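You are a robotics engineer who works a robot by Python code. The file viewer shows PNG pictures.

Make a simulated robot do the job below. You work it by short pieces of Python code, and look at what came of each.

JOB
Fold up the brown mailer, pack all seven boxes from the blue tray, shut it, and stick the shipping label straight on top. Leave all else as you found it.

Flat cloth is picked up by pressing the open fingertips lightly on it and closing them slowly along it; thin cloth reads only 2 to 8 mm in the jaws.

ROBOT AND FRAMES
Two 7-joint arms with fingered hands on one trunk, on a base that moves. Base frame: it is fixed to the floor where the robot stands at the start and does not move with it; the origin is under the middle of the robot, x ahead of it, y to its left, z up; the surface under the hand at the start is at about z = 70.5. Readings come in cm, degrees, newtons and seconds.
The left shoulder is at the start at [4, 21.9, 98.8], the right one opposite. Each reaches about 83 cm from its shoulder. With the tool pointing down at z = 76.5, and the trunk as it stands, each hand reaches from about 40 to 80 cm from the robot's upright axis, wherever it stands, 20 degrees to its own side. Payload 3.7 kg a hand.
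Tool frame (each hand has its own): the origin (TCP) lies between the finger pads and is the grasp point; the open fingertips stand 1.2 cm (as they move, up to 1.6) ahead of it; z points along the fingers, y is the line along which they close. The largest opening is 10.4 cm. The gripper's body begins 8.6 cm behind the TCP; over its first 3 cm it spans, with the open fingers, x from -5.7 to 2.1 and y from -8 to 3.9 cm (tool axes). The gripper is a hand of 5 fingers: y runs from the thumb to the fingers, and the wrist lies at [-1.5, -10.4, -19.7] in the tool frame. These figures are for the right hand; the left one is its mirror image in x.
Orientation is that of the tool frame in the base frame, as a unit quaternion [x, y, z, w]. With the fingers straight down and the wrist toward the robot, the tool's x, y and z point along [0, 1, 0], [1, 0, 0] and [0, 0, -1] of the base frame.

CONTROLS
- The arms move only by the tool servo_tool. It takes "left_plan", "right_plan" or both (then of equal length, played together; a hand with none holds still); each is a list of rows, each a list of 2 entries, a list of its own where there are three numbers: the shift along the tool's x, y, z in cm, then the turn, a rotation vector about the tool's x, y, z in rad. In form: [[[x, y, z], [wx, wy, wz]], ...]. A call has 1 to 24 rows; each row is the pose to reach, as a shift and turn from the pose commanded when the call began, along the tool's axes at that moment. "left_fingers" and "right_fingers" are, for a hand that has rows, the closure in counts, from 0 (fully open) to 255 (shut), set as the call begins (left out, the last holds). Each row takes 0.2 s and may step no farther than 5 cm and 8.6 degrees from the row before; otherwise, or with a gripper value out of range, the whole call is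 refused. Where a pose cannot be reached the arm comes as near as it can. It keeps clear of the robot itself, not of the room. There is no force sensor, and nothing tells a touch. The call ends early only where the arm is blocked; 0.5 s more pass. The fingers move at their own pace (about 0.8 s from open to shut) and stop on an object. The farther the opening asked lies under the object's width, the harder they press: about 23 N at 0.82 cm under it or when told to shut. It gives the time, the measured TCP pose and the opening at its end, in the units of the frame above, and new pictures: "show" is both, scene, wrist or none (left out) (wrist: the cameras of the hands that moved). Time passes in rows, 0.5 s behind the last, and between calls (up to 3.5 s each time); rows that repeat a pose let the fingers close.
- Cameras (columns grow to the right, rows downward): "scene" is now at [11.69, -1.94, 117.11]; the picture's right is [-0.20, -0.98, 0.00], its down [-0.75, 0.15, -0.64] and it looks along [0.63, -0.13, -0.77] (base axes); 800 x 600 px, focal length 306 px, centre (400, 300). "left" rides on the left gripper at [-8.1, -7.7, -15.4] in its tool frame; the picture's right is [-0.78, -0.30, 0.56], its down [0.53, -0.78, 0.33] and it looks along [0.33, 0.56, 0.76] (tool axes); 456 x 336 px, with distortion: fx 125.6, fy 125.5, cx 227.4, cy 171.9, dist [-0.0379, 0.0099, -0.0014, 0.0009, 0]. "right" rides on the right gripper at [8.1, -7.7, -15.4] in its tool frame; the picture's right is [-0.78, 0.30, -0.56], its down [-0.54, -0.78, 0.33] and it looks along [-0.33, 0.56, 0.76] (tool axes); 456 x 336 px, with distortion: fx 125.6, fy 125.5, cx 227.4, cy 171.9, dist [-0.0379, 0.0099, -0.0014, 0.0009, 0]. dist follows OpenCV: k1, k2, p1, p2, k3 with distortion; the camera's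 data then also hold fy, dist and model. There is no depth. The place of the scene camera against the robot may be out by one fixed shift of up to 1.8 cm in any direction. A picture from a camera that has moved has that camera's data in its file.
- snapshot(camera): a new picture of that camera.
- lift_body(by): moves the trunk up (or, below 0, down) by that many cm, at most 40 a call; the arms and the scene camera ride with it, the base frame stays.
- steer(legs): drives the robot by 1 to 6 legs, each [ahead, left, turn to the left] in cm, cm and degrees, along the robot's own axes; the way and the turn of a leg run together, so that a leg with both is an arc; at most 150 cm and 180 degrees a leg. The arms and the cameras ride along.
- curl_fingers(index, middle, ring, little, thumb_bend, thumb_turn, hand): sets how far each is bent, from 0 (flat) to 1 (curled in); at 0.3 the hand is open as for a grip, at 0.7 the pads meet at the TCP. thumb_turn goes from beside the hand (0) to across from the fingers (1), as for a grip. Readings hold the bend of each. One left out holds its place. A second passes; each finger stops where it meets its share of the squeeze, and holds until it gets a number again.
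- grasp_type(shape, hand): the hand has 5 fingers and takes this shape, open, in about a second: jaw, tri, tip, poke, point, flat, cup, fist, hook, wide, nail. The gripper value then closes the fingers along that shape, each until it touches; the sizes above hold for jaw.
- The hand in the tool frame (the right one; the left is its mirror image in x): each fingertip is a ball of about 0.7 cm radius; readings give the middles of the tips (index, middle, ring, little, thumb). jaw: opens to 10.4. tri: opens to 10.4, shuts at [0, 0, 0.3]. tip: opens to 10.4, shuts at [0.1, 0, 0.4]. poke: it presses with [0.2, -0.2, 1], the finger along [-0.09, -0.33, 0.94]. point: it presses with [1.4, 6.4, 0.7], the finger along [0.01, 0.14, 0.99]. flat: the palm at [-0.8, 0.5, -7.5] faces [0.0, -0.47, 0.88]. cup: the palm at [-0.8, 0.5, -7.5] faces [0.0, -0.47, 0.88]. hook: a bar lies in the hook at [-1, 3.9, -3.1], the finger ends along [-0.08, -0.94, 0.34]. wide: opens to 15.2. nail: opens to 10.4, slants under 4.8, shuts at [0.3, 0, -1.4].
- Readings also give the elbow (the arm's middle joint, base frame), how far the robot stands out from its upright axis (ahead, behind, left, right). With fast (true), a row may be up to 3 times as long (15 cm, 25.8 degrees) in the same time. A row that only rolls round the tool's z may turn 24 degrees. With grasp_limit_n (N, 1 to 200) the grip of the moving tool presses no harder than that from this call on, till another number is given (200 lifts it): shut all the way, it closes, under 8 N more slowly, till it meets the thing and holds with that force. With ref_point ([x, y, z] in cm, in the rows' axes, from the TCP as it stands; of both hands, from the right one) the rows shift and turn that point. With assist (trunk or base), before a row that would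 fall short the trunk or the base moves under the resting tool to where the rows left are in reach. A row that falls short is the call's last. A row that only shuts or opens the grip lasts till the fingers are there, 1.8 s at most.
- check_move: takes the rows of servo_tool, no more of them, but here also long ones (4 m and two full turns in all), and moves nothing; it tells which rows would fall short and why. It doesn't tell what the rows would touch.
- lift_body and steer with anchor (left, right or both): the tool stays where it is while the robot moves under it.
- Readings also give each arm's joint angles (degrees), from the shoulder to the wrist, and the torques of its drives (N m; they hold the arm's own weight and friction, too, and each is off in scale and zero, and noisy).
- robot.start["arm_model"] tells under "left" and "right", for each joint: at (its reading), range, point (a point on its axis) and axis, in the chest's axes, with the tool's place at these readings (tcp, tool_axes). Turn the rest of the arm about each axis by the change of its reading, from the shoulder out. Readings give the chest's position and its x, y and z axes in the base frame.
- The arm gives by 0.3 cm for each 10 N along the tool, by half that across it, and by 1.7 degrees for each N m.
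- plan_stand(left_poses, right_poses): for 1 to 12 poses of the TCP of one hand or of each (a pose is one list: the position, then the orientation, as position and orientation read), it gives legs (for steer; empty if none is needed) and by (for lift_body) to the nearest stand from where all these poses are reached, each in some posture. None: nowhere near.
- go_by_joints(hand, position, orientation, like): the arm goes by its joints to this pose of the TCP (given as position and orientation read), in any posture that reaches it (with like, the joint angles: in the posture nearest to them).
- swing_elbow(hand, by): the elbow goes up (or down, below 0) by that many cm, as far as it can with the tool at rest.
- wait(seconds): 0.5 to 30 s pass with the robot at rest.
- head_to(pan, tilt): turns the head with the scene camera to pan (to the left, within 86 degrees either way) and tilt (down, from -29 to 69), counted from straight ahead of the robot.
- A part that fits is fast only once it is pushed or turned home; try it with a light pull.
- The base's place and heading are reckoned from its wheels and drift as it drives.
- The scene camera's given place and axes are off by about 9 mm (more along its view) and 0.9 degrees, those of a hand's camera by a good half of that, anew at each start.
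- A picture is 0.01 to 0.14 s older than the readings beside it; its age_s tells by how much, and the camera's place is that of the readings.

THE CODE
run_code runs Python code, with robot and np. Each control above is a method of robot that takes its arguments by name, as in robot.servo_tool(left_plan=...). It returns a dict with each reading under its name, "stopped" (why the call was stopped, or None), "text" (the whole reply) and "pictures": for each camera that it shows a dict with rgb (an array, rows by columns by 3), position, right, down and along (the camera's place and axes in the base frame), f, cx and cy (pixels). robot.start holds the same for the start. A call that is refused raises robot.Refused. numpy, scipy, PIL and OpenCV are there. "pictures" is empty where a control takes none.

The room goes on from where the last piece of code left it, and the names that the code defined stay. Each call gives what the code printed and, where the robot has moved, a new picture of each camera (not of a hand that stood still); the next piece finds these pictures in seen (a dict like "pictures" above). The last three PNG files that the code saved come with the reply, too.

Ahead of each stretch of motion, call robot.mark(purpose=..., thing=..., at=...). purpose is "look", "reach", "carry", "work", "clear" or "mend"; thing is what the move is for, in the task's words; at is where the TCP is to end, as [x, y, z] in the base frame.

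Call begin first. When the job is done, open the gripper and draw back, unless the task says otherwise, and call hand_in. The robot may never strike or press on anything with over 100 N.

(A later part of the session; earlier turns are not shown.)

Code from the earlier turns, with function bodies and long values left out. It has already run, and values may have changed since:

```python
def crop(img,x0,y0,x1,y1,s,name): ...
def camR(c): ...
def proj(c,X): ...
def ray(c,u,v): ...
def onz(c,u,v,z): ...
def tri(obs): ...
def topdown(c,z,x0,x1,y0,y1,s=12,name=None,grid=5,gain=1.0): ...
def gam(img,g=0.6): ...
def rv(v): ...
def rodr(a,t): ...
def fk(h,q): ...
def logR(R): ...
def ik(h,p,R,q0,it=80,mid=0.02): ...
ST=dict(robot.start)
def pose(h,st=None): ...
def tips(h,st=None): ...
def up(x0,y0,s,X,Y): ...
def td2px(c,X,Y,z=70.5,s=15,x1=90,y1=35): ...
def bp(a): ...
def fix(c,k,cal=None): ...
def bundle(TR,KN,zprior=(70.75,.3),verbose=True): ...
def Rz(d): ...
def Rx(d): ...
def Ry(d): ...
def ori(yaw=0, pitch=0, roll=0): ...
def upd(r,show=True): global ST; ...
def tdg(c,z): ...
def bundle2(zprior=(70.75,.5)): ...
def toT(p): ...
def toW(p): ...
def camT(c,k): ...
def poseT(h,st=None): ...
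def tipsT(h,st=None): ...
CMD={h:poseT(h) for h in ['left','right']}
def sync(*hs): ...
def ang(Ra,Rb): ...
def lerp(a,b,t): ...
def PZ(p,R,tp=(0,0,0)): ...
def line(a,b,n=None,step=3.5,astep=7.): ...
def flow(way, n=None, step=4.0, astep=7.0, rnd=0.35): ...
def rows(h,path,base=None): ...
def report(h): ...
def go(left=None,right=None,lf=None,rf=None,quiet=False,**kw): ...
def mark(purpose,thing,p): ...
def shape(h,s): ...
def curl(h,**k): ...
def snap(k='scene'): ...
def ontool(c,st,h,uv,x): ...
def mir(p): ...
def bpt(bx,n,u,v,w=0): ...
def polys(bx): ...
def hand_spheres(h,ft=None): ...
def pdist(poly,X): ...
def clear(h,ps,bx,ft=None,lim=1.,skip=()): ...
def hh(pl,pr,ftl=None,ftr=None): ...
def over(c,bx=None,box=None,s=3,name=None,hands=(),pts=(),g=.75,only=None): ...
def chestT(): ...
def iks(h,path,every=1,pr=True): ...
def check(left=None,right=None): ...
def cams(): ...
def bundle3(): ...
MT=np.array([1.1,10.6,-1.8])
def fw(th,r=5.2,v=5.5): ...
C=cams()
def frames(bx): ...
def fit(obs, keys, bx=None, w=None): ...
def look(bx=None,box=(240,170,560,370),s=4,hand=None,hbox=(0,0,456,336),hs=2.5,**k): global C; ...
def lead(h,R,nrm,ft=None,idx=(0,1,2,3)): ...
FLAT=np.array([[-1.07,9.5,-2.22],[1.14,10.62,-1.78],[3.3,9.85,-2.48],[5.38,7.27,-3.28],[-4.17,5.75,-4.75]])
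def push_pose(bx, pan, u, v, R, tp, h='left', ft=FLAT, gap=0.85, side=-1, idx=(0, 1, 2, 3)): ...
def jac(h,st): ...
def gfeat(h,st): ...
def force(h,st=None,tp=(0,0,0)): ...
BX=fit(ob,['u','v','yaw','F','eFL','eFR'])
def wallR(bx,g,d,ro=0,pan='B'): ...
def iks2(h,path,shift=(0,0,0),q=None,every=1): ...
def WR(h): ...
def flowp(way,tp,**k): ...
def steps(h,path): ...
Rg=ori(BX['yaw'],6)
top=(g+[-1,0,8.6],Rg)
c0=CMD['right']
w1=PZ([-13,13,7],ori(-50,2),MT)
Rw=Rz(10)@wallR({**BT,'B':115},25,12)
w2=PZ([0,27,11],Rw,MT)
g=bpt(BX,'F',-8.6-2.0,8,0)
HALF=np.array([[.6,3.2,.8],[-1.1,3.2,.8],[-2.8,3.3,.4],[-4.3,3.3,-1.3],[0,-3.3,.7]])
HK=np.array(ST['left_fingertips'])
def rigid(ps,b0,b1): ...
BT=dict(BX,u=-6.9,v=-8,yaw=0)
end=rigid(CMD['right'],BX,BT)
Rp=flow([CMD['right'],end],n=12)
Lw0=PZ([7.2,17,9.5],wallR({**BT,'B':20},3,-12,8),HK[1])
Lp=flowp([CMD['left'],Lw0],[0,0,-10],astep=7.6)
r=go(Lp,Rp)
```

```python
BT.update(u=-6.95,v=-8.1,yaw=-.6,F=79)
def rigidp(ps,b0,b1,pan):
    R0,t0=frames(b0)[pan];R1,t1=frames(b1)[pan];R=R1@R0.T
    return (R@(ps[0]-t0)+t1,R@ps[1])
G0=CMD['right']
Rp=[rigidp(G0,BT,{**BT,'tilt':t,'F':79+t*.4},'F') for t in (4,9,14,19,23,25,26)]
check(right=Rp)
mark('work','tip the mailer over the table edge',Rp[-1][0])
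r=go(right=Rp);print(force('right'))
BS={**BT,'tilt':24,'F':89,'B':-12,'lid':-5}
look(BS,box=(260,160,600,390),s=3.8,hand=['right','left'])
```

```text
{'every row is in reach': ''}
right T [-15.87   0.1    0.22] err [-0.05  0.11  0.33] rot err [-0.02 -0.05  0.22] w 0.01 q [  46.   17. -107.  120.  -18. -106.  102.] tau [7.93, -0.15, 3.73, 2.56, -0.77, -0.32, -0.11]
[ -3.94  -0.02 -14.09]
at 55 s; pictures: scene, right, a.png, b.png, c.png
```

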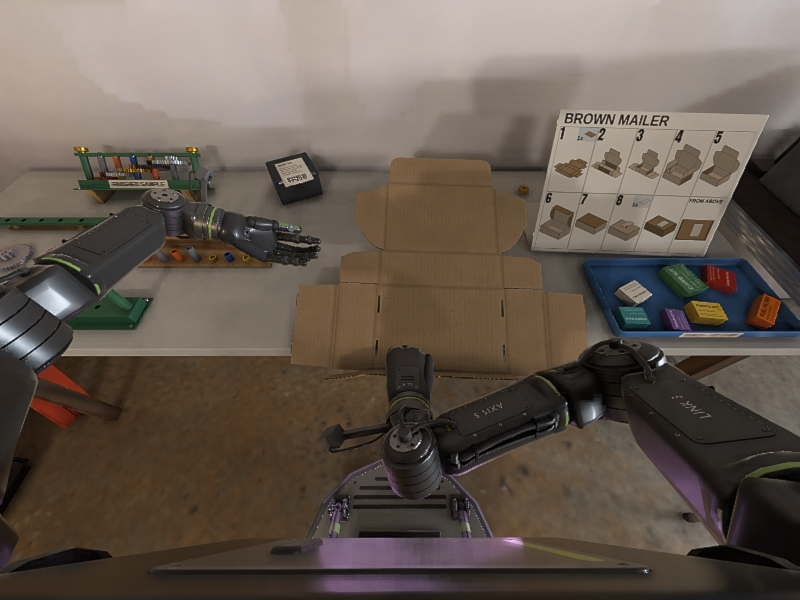

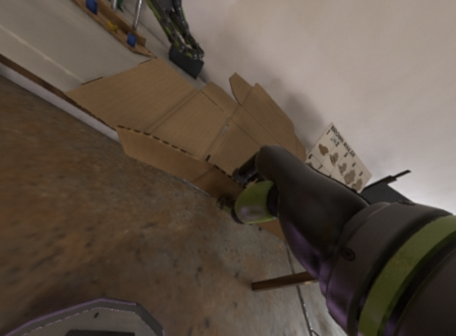

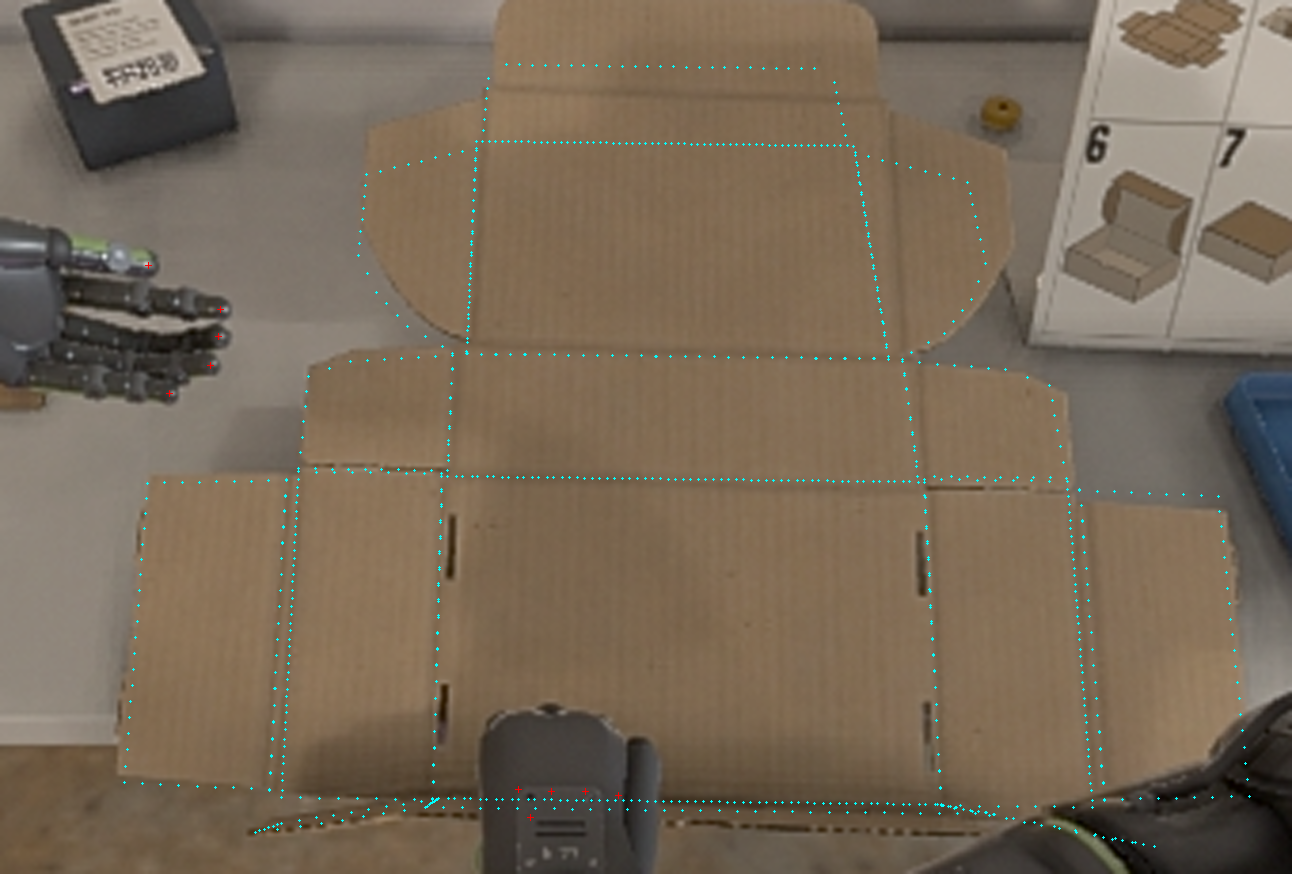

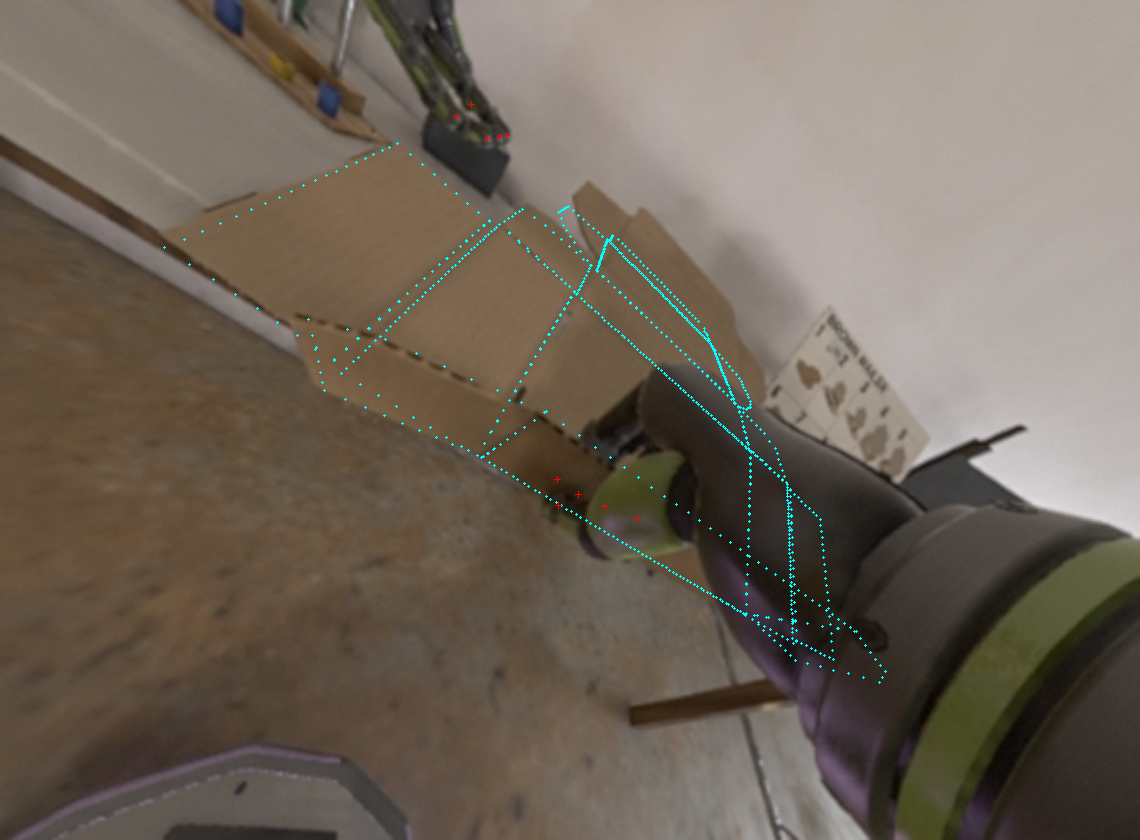

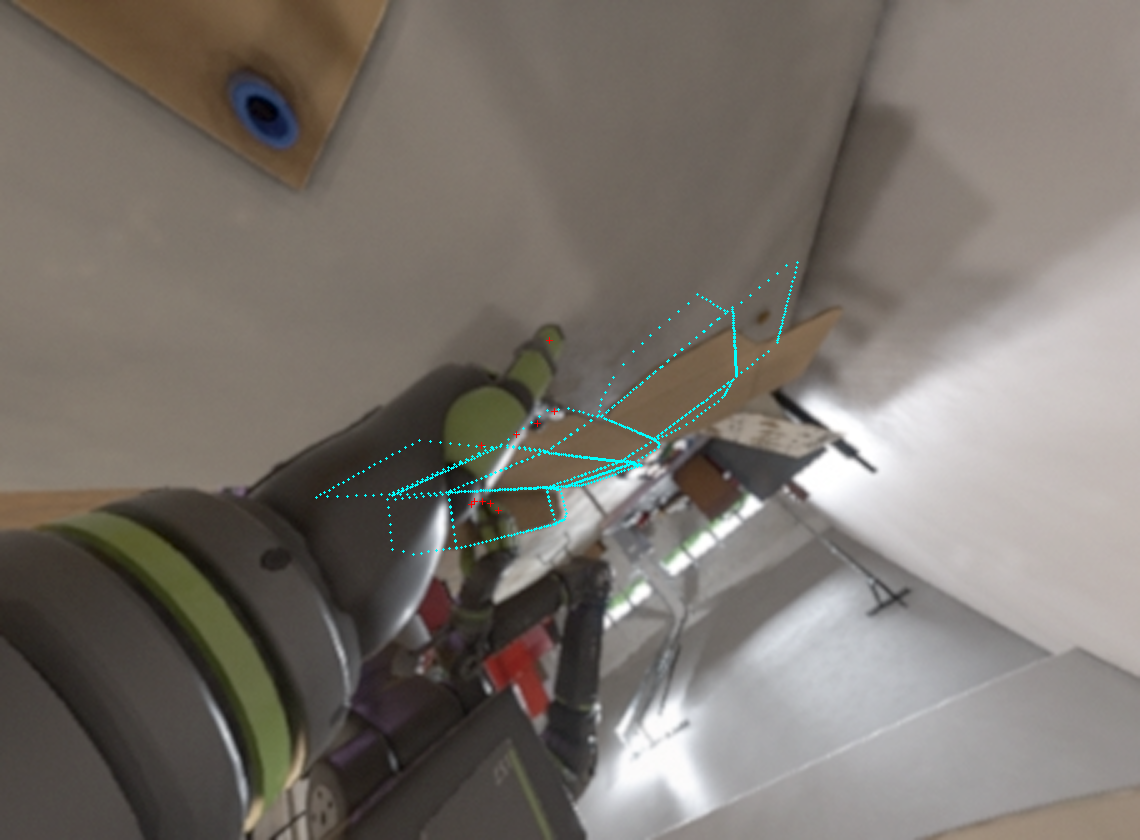

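```python
ob=[(C['scene'],(260,160,3.8),[('iL',-8,29.3,118,773),('iL',8,29.3,148,476),('iR',8,-29.3,1226,511),('wL',30.2,18.9,368,129),('wR',30.2,-18.9,1005,151),('base',8.6,13.2,444,468),('base',8.6,-13.2,926,487),('lid',16.4,12.1,468,342),('lid',16.4,-12.1,907,353),('base',6.14,12.75,453,514),('base',2.65,-12.75,922,597),('eBL',14.8,21.05,308,368),('lid',33.2,-11.7,886,100)]),
(C['right'],(0,0,2.5),[('wL',30.2,18.9,588,182),('iL',8,29.3,395,142),('iL',-8,29.3,162,233),('eBL',14.8,21.05,530,204)]),
(C['left'],(0,0,2.5),[('tuck',40.0,11.0,840,308)])]
BS=fit(ob,['u','v','yaw','tilt','B','lid'],BS)
print(bpt(BS,'B',15.3,10.6),bpt(BS,'eBL',9,21),bpt(BS,'eBL',15,21),bpt(BS,'iL',8,29.3))
Rin=wallR(BS,4,-7,4)
pin=push_pose(BS,'B',15.3,10.4,Rin,HK[1],ft=HK,gap=1.5)
print(pin[0]+Rin@HK[1],clear('left',pin,BS,HK,lim=2.5))
Rpre=wallR(BS,6,-3,4)
pre=PZ(pin[0]+Rin@HK[1]+[0,12.5,-.7],Rpre,HK[1])
mid=PZ(pin[0]+Rin@HK[1]+[0,5,-1.0],Rpre,HK[1])
Lp=flow([CMD['left'],pre,mid,pin],step=2.2,rnd=.25)
for p in Lp: print(p[0]+p[1]@HK[1],clear('left',p,BS,HK,lim=1.5),'wrist',p[0]+p[1]@WR('left'),'cam',p[0]+p[1]@[-8.4,-8.4,-16.4])
check(Lp)
```

```text
{'u': -7.12, 'v': -7.98, 'yaw': -1.9, 'tilt': 23.88, 'B': -4.27, 'lid': -0.61} rms 0.94 max 2.7
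[7.02 2.11 7.44] [ 1.4  12.71  5.47] [ 7.05 12.51  7.48] [ 0.73 21.04  5.2 ]
[7.56 1.91 5.92] ['B/lit 0.7', 'lid/idx 0.9', 'wL/th 0.3', 'eBL/palm -1.7', 'oL/litP 2.4']
[ 7.32 16.19  8.16] [] wrist [ 5.99 40.05 18.17] cam [15.63 35.76 19.39]
[ 7.48 15.04  6.26] [] wrist [ 7.48 39.44 14.98] cam [16.8  34.62 16.64]
[ 7.55 13.12  5.2 ] [] wrist [ 8.3  37.75 13.23] cam [17.43 32.66 15.13]
[ 7.56 10.93  5.08] [] wrist [ 8.32 35.56 13.09] cam [17.45 30.46 15.  ]
[7.56 8.74 4.99] [] wrist [ 8.32 33.37 13.  ] cam [17.45 28.27 14.91]
[7.56 6.58 5.04] [] wrist [ 8.16 31.17 13.19] cam [17.32 26.12 15.08]
[7.56 4.54 5.39] ['B/mid 1.3', 'wL/idx 1.4', 'eBL/litP 0.5'] wrist [ 7.64 28.97 14.03] cam [16.89 24.07 15.85]
[7.56 2.82 5.73] ['B/mid 1.0', 'lid/idx 1.1', 'wL/th 1.0', 'eBL/palm -1.2'] wrist [ 7.14 27.08 14.82] cam [16.48 22.33 16.58]
[7.56 1.91 5.92] ['B/lit 0.7', 'lid/idx 0.9', 'wL/th 0.3', 'eBL/palm -1.7'] wrist [ 6.88 26.08 15.24] cam [16.26 21.41 16.97]
{'left hand would fall short': 'row 3, 4 (row 3: joint 4 at its end (1 is at the shoulder); short by 1.5 cm and 2.0 degrees; another posture of the arm reaches the last pose; with assist the robot looks for a place from which the rows are in reach)'}
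at 55 s; pictures: scene
```

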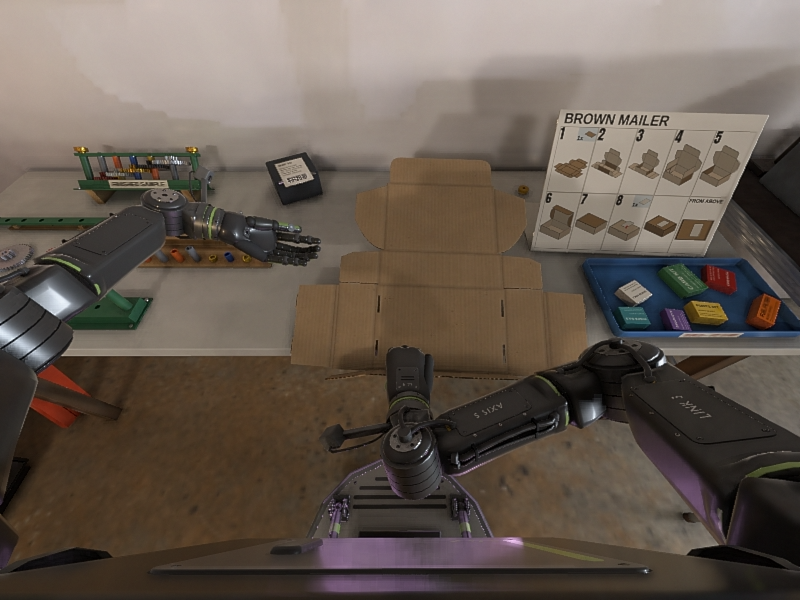

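```python
Rin=wallR(BS,2,-1,4)
pin=push_pose(BS,'B',15.3,10.2,Rin,HK[1],ft=HK,gap=1.5)
tp_=pin[0]+Rin@HK[1]
pre=PZ(tp_+[0,12.5,-.5],wallR(BS,-2,-5,4),HK[1])
mid=PZ(tp_+[0,5,-1.0],wallR(BS,0,-2,4),HK[1])
Lp=flow([CMD['left'],pre,mid,pin],step=2.2,rnd=.25)
for p in Lp: print(p[0]+p[1]@HK[1],clear('left',p,BS,HK,lim=1.2),'wrist',p[0]+p[1]@WR('left'))
def ok(left=None,right=None):
    kw={}
    for h,p in(('left',left),('right',right)):
        if p:
            k=int(np.ceil(len(p)/24));kw[h+'_plan']=rows(h,p[::-k][::-1])
    if len(kw)==2:
        n=max(len(v) for v in kw.values());kw={k:v+[v[-1]]*(n-len(v)) for k,v in kw.items()}
    r=robot.check_move(**kw);good='every row is in reach' in r
    if not good: print({k:v for k,v in r.items() if k not in('text','pictures','stopped') and 'fingertips' not in k})
    return good
if ok(Lp):
    mark('reach','back wall of the mailer',pin[0])
    r=go(Lp)
    look(BS,box=(260,160,600,390),s=3.8,hand=['right'])
```

```text
[ 7.3  16.13  8.25] [] wrist [ 4.87 39.94 18.18]
[ 7.44 14.89  6.49] [] wrist [ 4.77 39.23 14.97]
[ 7.51 12.99  5.47] [] wrist [ 4.93 37.64 13.01]
[ 7.51 10.82  5.3 ] [] wrist [ 5.29 35.6  12.54]
[7.51 8.66 5.15] [] wrist [ 5.65 33.55 12.13]
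[7.51 6.51 5.14] [] wrist [ 6.03 31.48 11.89]
[7.51 4.41 5.48] ['eBL/palm 0.6'] wrist [ 6.43 29.43 12.16]
[7.51 2.65 5.84] ['B/mid 0.9', 'lid/idx 1.0', 'wL/idx 1.2', 'eBL/palm -0.6'] wrist [ 6.77 27.68 12.47]
[7.51 1.71 6.02] ['B/mid 0.7', 'lid/idx 0.8', 'wL/th 0.9', 'eBL/palm -1.0'] wrist [ 6.96 26.76 12.64]
left T [ 7.23  4.56 11.24] err [-0.1   0.09 -0.13] rot err [-0.02  0.11  0.06] w 4.59 q [ 54.  20. -58.  38. 136. -75.  61.] tau [18.4, 0.7, 4.68, 4.81, 1.07, -0.13, 0.01]
at 58 s; pictures: scene, left, a.png, b.png
```

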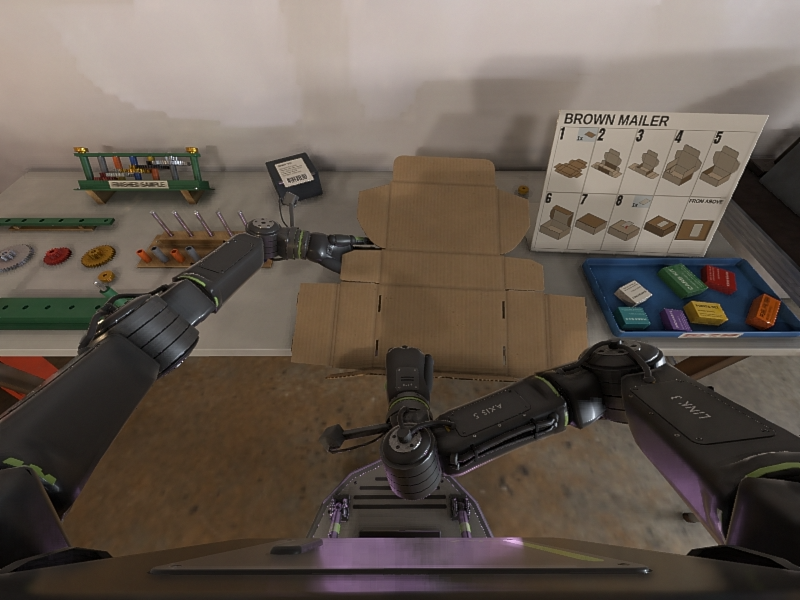

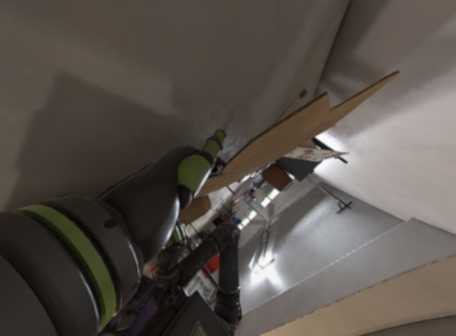

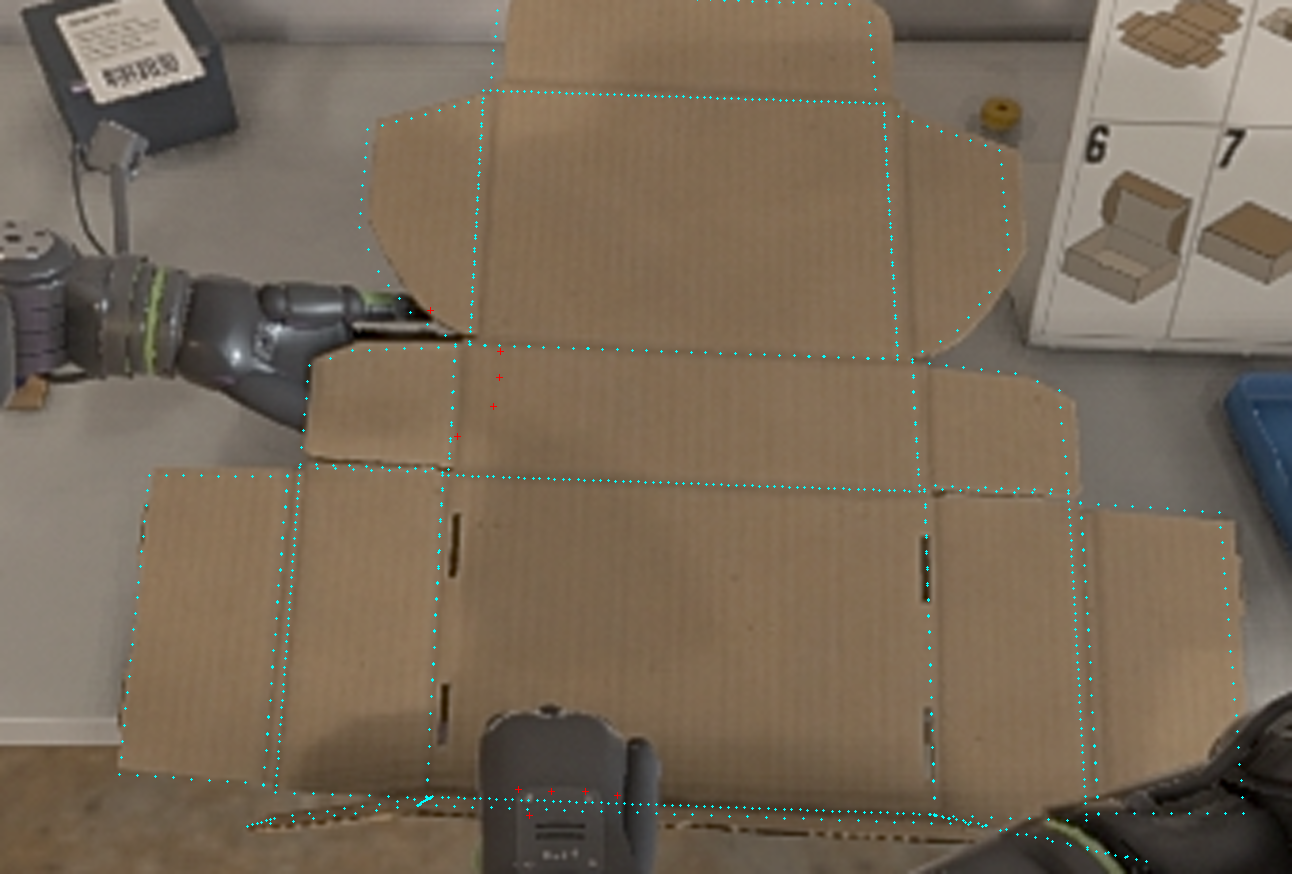

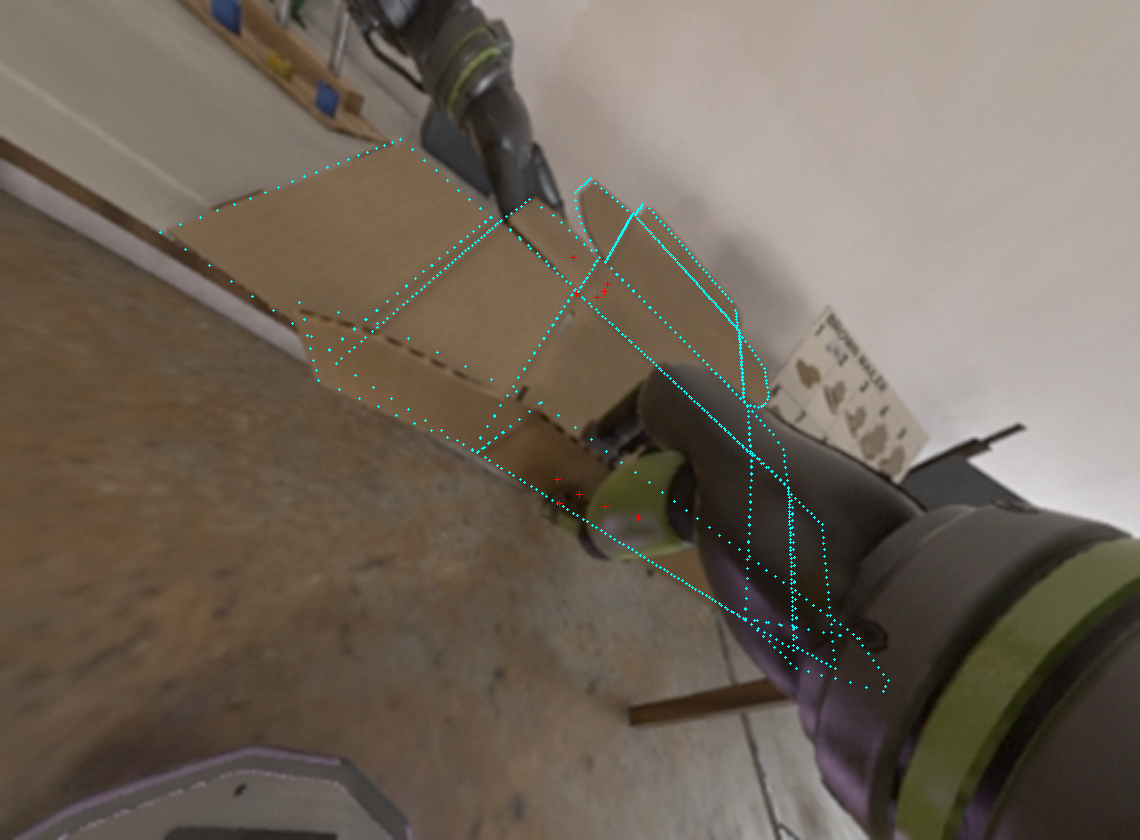

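```python
FT=np.array([-1.05,5.87,.37])
c0=CMD['right']
Rp=[(c0[0]+[0,0,.25],c0[1]),(c0[0]+[.1,0,.7],c0[1])]+flow([(c0[0]+[.1,0,.7],c0[1]),(np.array([-15.2,0,3.2]),ori(-1,4)),PZ([-8.4,-1.2,3.3],ori(-1,-6),FT)],n=6)
JAW=np.array([[.6,5.85,.35],[-1.05,5.87,.37],[-2.8,5.9,0],[-4.3,5.7,-1.9],[0,-5.95,.2]])
b={**BS,'tilt':22,'F':83,'yaw':-2.8}
for p in Rp[2:]: print(clear('right',p,b,JAW,lim=1.2))
print(steps('right',Rp))
if ok(right=Rp):
    mark('reach','base of the mailer',Rp[-1][0])
    r=go(right=Rp,rf=0)
    look(b,box=(260,140,600,390),s=3.8,hand=['right'])
```

```text
['base/mid 1.2', 'F/thP 0.3']
['F/thP 0.2']
['F/th 0.3']
['F/th 0.2']
['F/th 0.1']
['F/th -0.0']
(np.float64(0.83), np.float64(5.53), 8)
right T [-14.16   0.03   4.43] err [0.02 0.08 0.15] rot err [ 0.11  0.24 -0.03] w 9.95 q [  51.   19.  -82.  120.   23. -104.   89.] tau [10.21, -0.15, 4.92, 3.47, -0.67, -0.04, -0.18]
at 60 s; pictures: scene, right, a.png, b.png
```

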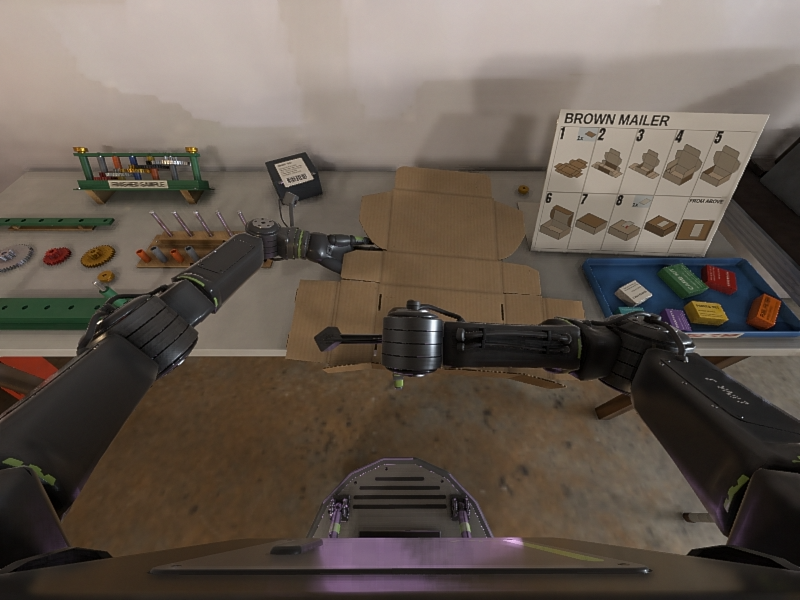

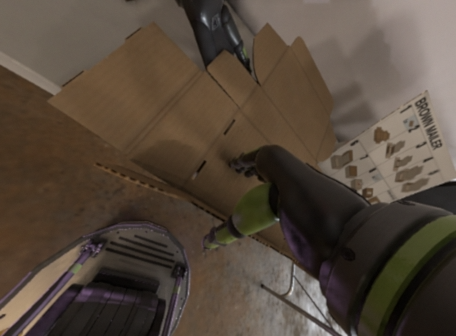

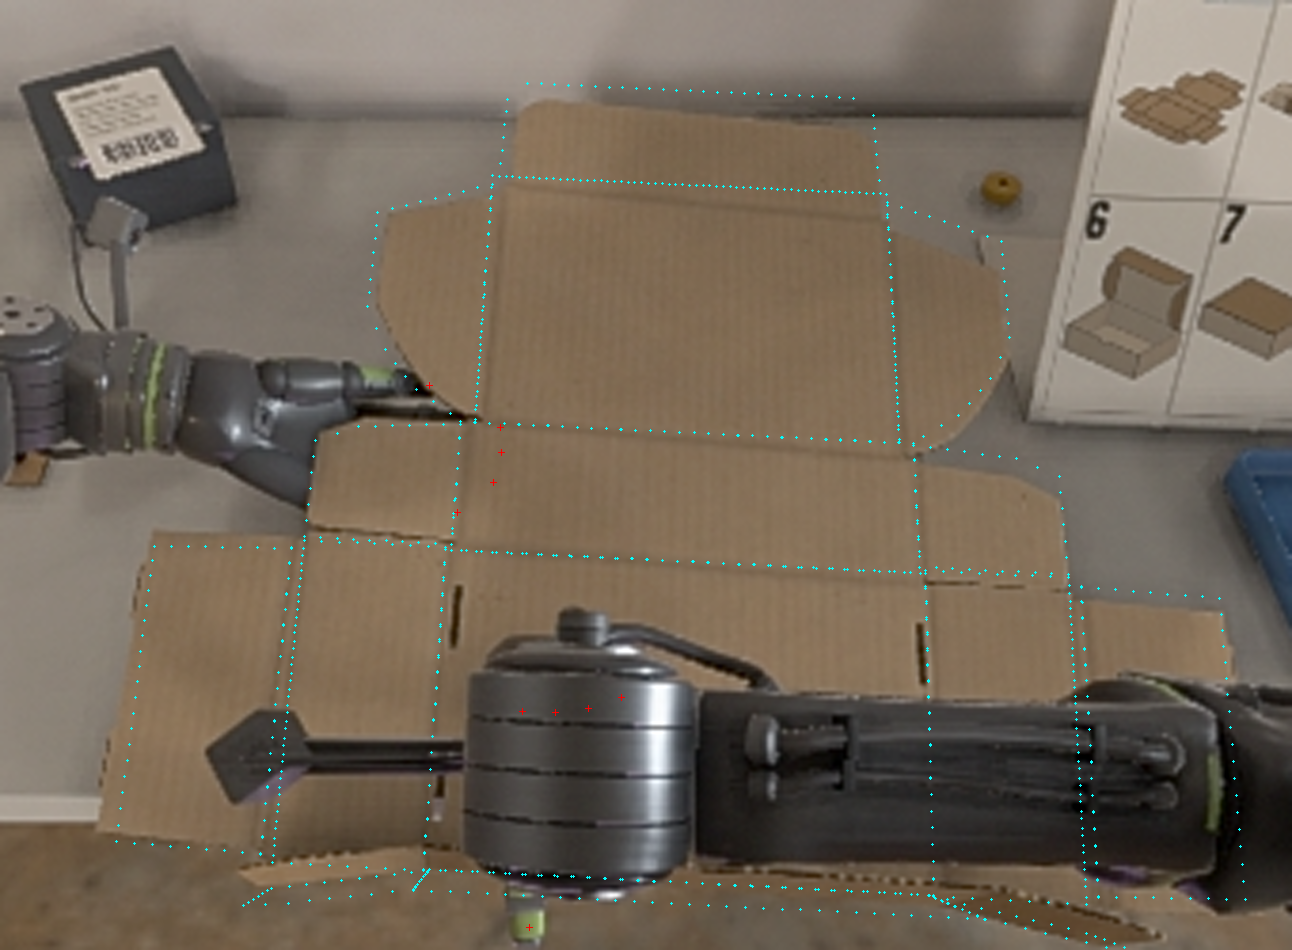

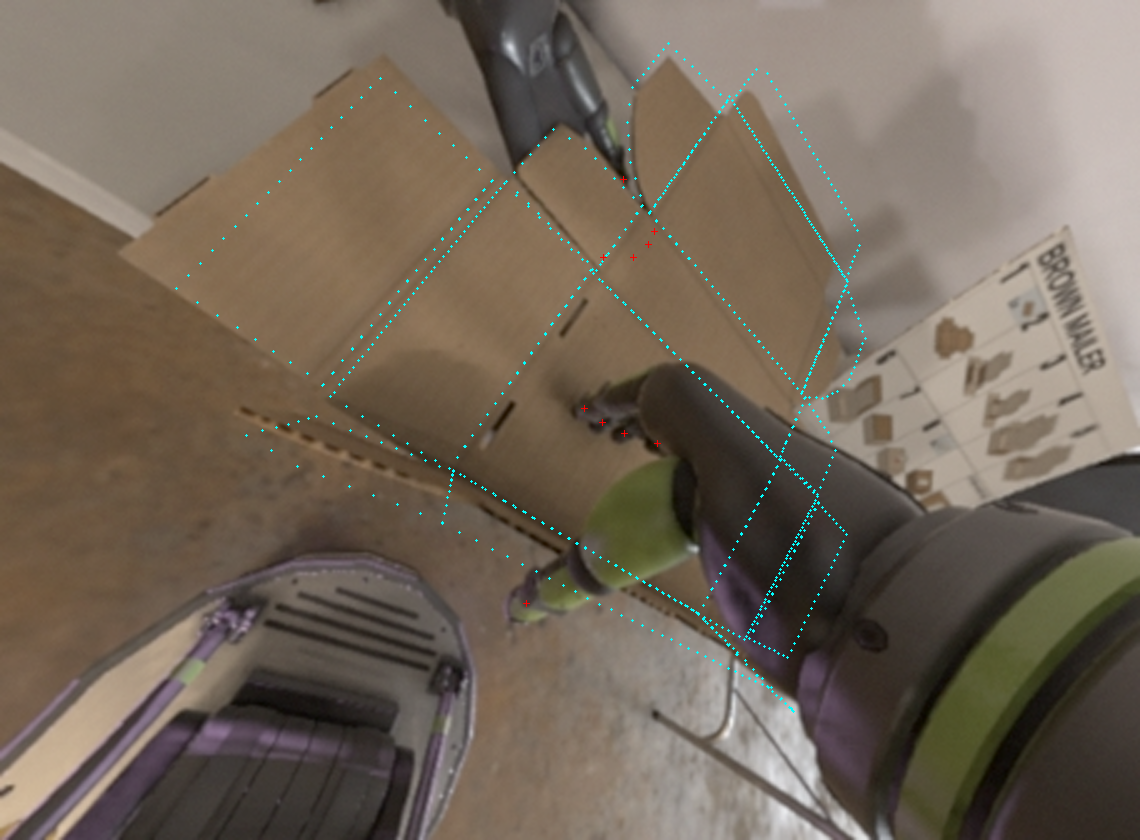

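```python
BT.update(u=-7.0,v=-7.9,yaw=-2.8,F=88)
seq=[(22,-2,2,-1,1.3),(20,4,3,-1,1.1),(17,12,5,-1,1.0),(13,22,8,0,1),(9,32,11,1,1),(5,42,13,2,1),(2,50,15,2,1),(0,55,16,3,1),(0,57,17,3,1)]
Lp=[]
for tl_,th,g,d,gp in seq:
    b={**BT,'tilt':tl_,'B':th};R=wallR(b,g,d,7)
    p=push_pose(b,'B',15.4,10.2,R,HK[1],ft=HK,gap=gp);Lp.append(p)
    print(th,p[0]+R@HK[1],clear('left',p,b,HK,lim=.6),'wrist',p[0]+p[1]@WR('left'))
Rp=[PZ([u_,-1.3,z_],ori(-2,pt),FT) for u_,z_,pt in [(-8.0,2.6,-7),(-7.7,1.8,-8),(-7.5,1.1,-9),(-7.35,.55,-10),(-7.3,.1,-11),(-7.3,-.3,-11.5),(-7.3,-.6,-12),(-7.3,-.8,-12),(-7.3,-.8,-12)]]
print(steps('left',Lp),steps('right',Rp))
if ok(Lp,Rp):
    mark('work','fold up the back wall',Lp[-1][0])
    r=go(Lp,Rp);print(force('right',tp=FT),tipsT('right'),ST['right_fingertips'],ST['left_fingertips'])
    BT['B']=57
    look(BT,box=(260,100,600,390),s=3.5,hand=['right'])
```

```text
-2 [7.97 1.54 5.93] ['B/lit 0.5', 'eBL/palm -1.1'] wrist [ 8.04 26.53 12.76]
4 [7.97 1.53 6.16] ['B/lit 0.3', 'lid/idx 0.5', 'eBL/palm -1.3'] wrist [ 8.01 26.52 13.03]
12 [7.97 1.53 6.16] ['B/lit 0.2', 'lid/idx 0.4', 'wL/thP 0.3', 'eBL/palm -1.4'] wrist [ 8.23 26.45 13.28]
22 [7.9  1.54 5.96] ['B/lit 0.2', 'lid/idx 0.4', 'wL/thP 0.1', 'eBL/palm -1.2'] wrist [ 8.82 26.39 13.26]
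32 [7.71 1.56 5.7 ] ['B/mid 0.2', 'lid/idx 0.4', 'wL/thP -0.1', 'eBL/palm -1.1'] wrist [ 9.18 26.26 13.39]
42 [7.4  1.59 5.37] ['B/mid 0.2', 'lid/idx 0.4', 'wL/thP -0.1', 'eBL/palm -0.9'] wrist [ 9.03 26.2  13.3 ]
50 [7.05 1.62 5.13] ['B/mid 0.2', 'lid/idx 0.4', 'wL/thP -0.3', 'eBL/palm -0.9'] wrist [ 8.51 26.03 13.68]
55 [6.8  1.64 4.92] ['B/mid 0.2', 'lid/idx 0.4', 'wL/thP -0.3', 'eBL/palm -0.7'] wrist [ 8.44 26.02 13.54]
57 [6.62 1.65 5.08] ['B/mid 0.2', 'lid/idx 0.4', 'wL/thP -0.5', 'eBL/palm -0.6'] wrist [ 8.19 25.9  14.07]
(np.float64(0.87), np.float64(6.69), 9) (np.float64(0.77), np.float64(1.41), 9)
left T [3.89 4.59 9.83] err [-0.24  0.23 -0.01] rot err [ 0.19 -0.23  0.1 ] w 4.38 q [ 57.  18. -61.  34. 131. -79.  26.] tau [19.2, -1.03, 5.55, 5.9, 1.94, -1.02, -0.22]
right T [-12.74   0.14   2.19] err [0.19 0.2  1.41] rot err [-0.23 -3.22 -0.47] w 10.13 q [  50.   18.  -81.  114.   25. -100.   87.] tau [2.27, 2.38, -1.28, -3.0, 1.3, 0.61, -0.22]
[ 12.44   3.01 -30.02] [[ -7.13   0.53   1.08]
 [ -7.48  -1.29   0.91]
 [ -6.96  -2.91   1.31]
 [ -7.24  -4.35   3.13]
 [-18.62   0.3    2.9 ]] [[0.63, 5.69, 0.24], [-1.2, 5.45, 0.46], [-2.8, 5.97, -0.03], [-4.25, 5.48, -1.79], [-0.1, -5.92, 0.2]] [[-0.91, 6.14, 0.23], [0.8, 6.02, 0.59], [2.75, 6.11, 0.0], [4.72, 5.6, -1.79], [-4.17, 5.75, -4.75]]
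at 63 s; pictures: scene, right, left, a.png, b.png
```

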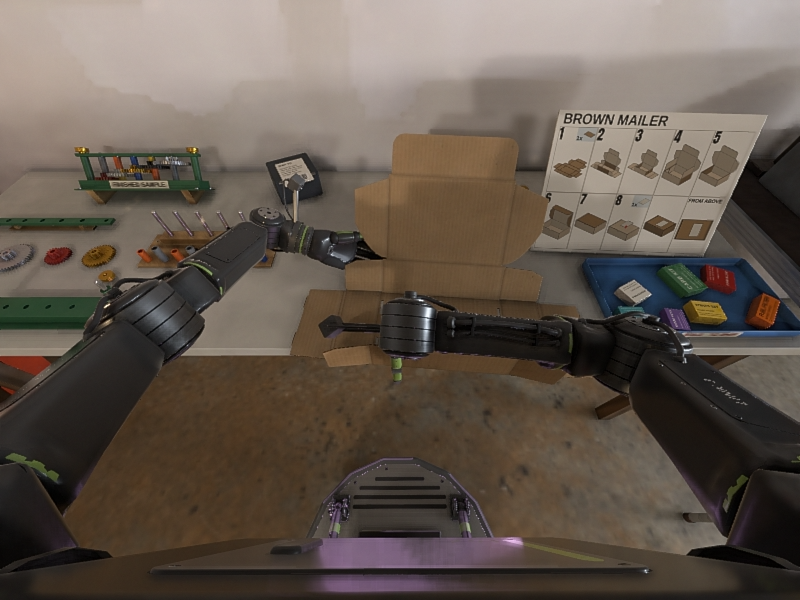

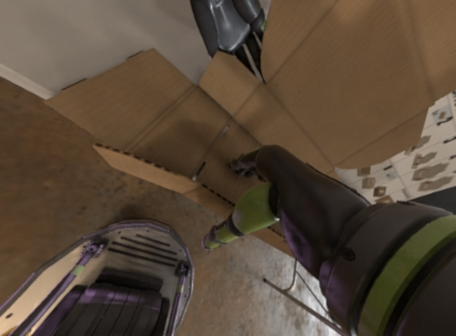

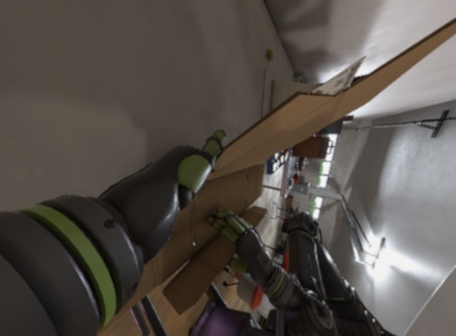

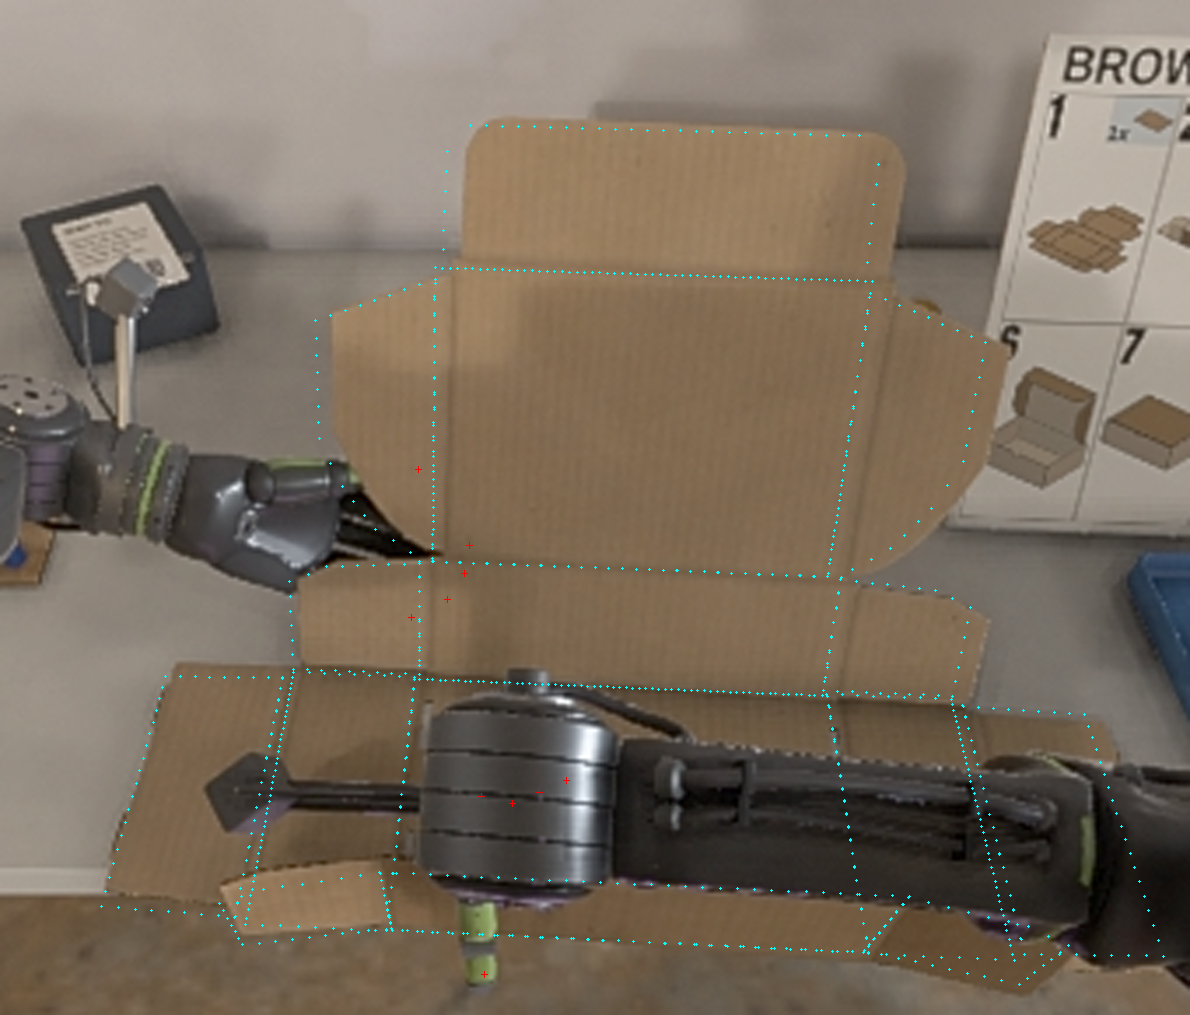

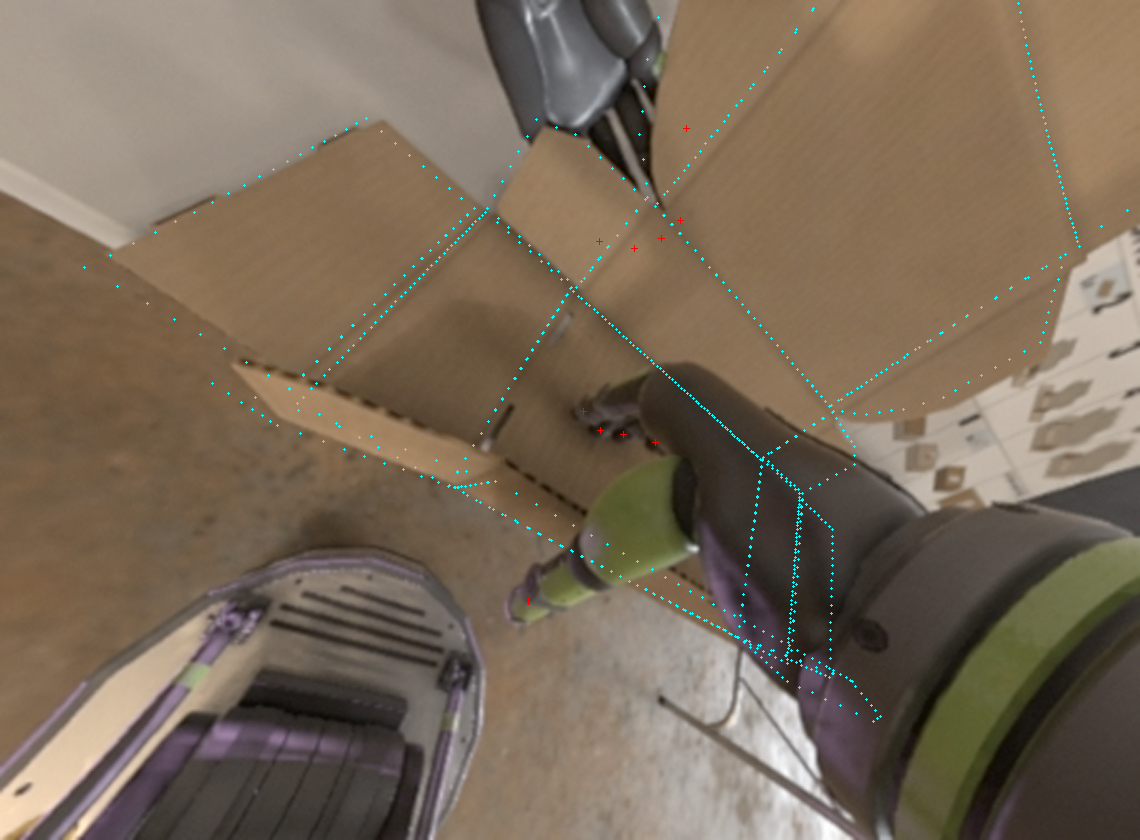

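```python
ob=[(C['scene'],(260,100,3.5),[('iL',-8,29.3,105,890),('iL',8,29.3,174,662),('iR',8,-29.3,1106,722),('wR',30.2,-18.9,1010,350),('base',8.6,13.2,429,673),('base',8.6,-13.2,843,699),('lid',16.4,12.1,448,555),('lid',16.4,-12.1,850,575),('lid',33.2,11.7,460,260),('lid',33.2,-11.7,891,276),('eBR',14.8,-21.05,990,620)]),
(C['right'],(0,0,2.5),[('iL',8,29.3,382,120),('iL',-8,29.3,109,251),('base',8.6,13.2,581,290),('lid',16.4,12.1,665,211),('F',-16.35,12.9,505,460)])]
BT=fit(ob,['u','v','yaw','B','lid','F'],BT)
seq=[(62,18,4),(68,20,5),(74,21,6),(80,22,7),(86,23,9),(92,24,11),(98,23,14),(104,22,18),(109,21,22),(114,20,26)]
Lp=[]
for th,g,d in seq:
    b={**BT,'B':th};R=wallR(b,g,d,7)
    p=push_pose(b,'B',15.3,10.7,R,HK[1],ft=HK,gap=.9);Lp.append(p)
print(Lp[0][0]-CMD['left'][0],clear('left',Lp[-1],b,HK),clear('right',poseT('right'),b,lim=4))
print(steps('left',Lp))
if ok(Lp):
    mark('work','fold up the back wall',Lp[-1][0])
    r=go(Lp);report('right');print(force('left',tp=HK[1]),ST['left_fingertips'])
    BT['B']=112
    look(BT,box=(260,100,600,390),s=3.5,hand=['right'])
```

```text
{'u': -6.98, 'v': -8.19, 'yaw': -4.78, 'B': 59.48, 'lid': -0.75, 'F': 90.04} rms 1.09 max 2.8
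[-0.44 -0.07  0.12] ['B/mid 0.1', 'lid/idx 0.3', 'eBL/rng 0.9'] ['base/mid 0.2', 'F/thP -0.5', 'eFL/thP 3.5', 'oL/idx 3.9', 'table/mid 0.2']
(np.float64(0.99), np.float64(6.09), 10)
left T [-3.44  6.13  8.48] err [-0.17 -0.09  0.39] rot err [-0.18 -0.59  0.1 ] w 4.65 q [ 51.  29. -57.  61. 122. -75. -15.] tau [14.78, 2.4, 4.7, 4.08, 0.46, -0.31, -0.09]
right T [-12.75   0.05   2.05] err [0.18 0.11 1.27] rot err [-0.27 -3.38 -0.71] w 9.81 q [  50.   18.  -82.  114.   24. -100.   88.] tau [3.27, 2.55, -0.58, -2.65, 1.39, 1.01, -0.32]
[ 13.13   2.96 -11.94] [[-0.62, 5.75, 0.33], [1.25, 5.56, 0.37], [3.07, 5.72, 0.11], [4.51, 5.62, -1.88], [-4.17, 5.75, -4.75]]
at 66 s; pictures: scene, right, left, a.png, b.png
```

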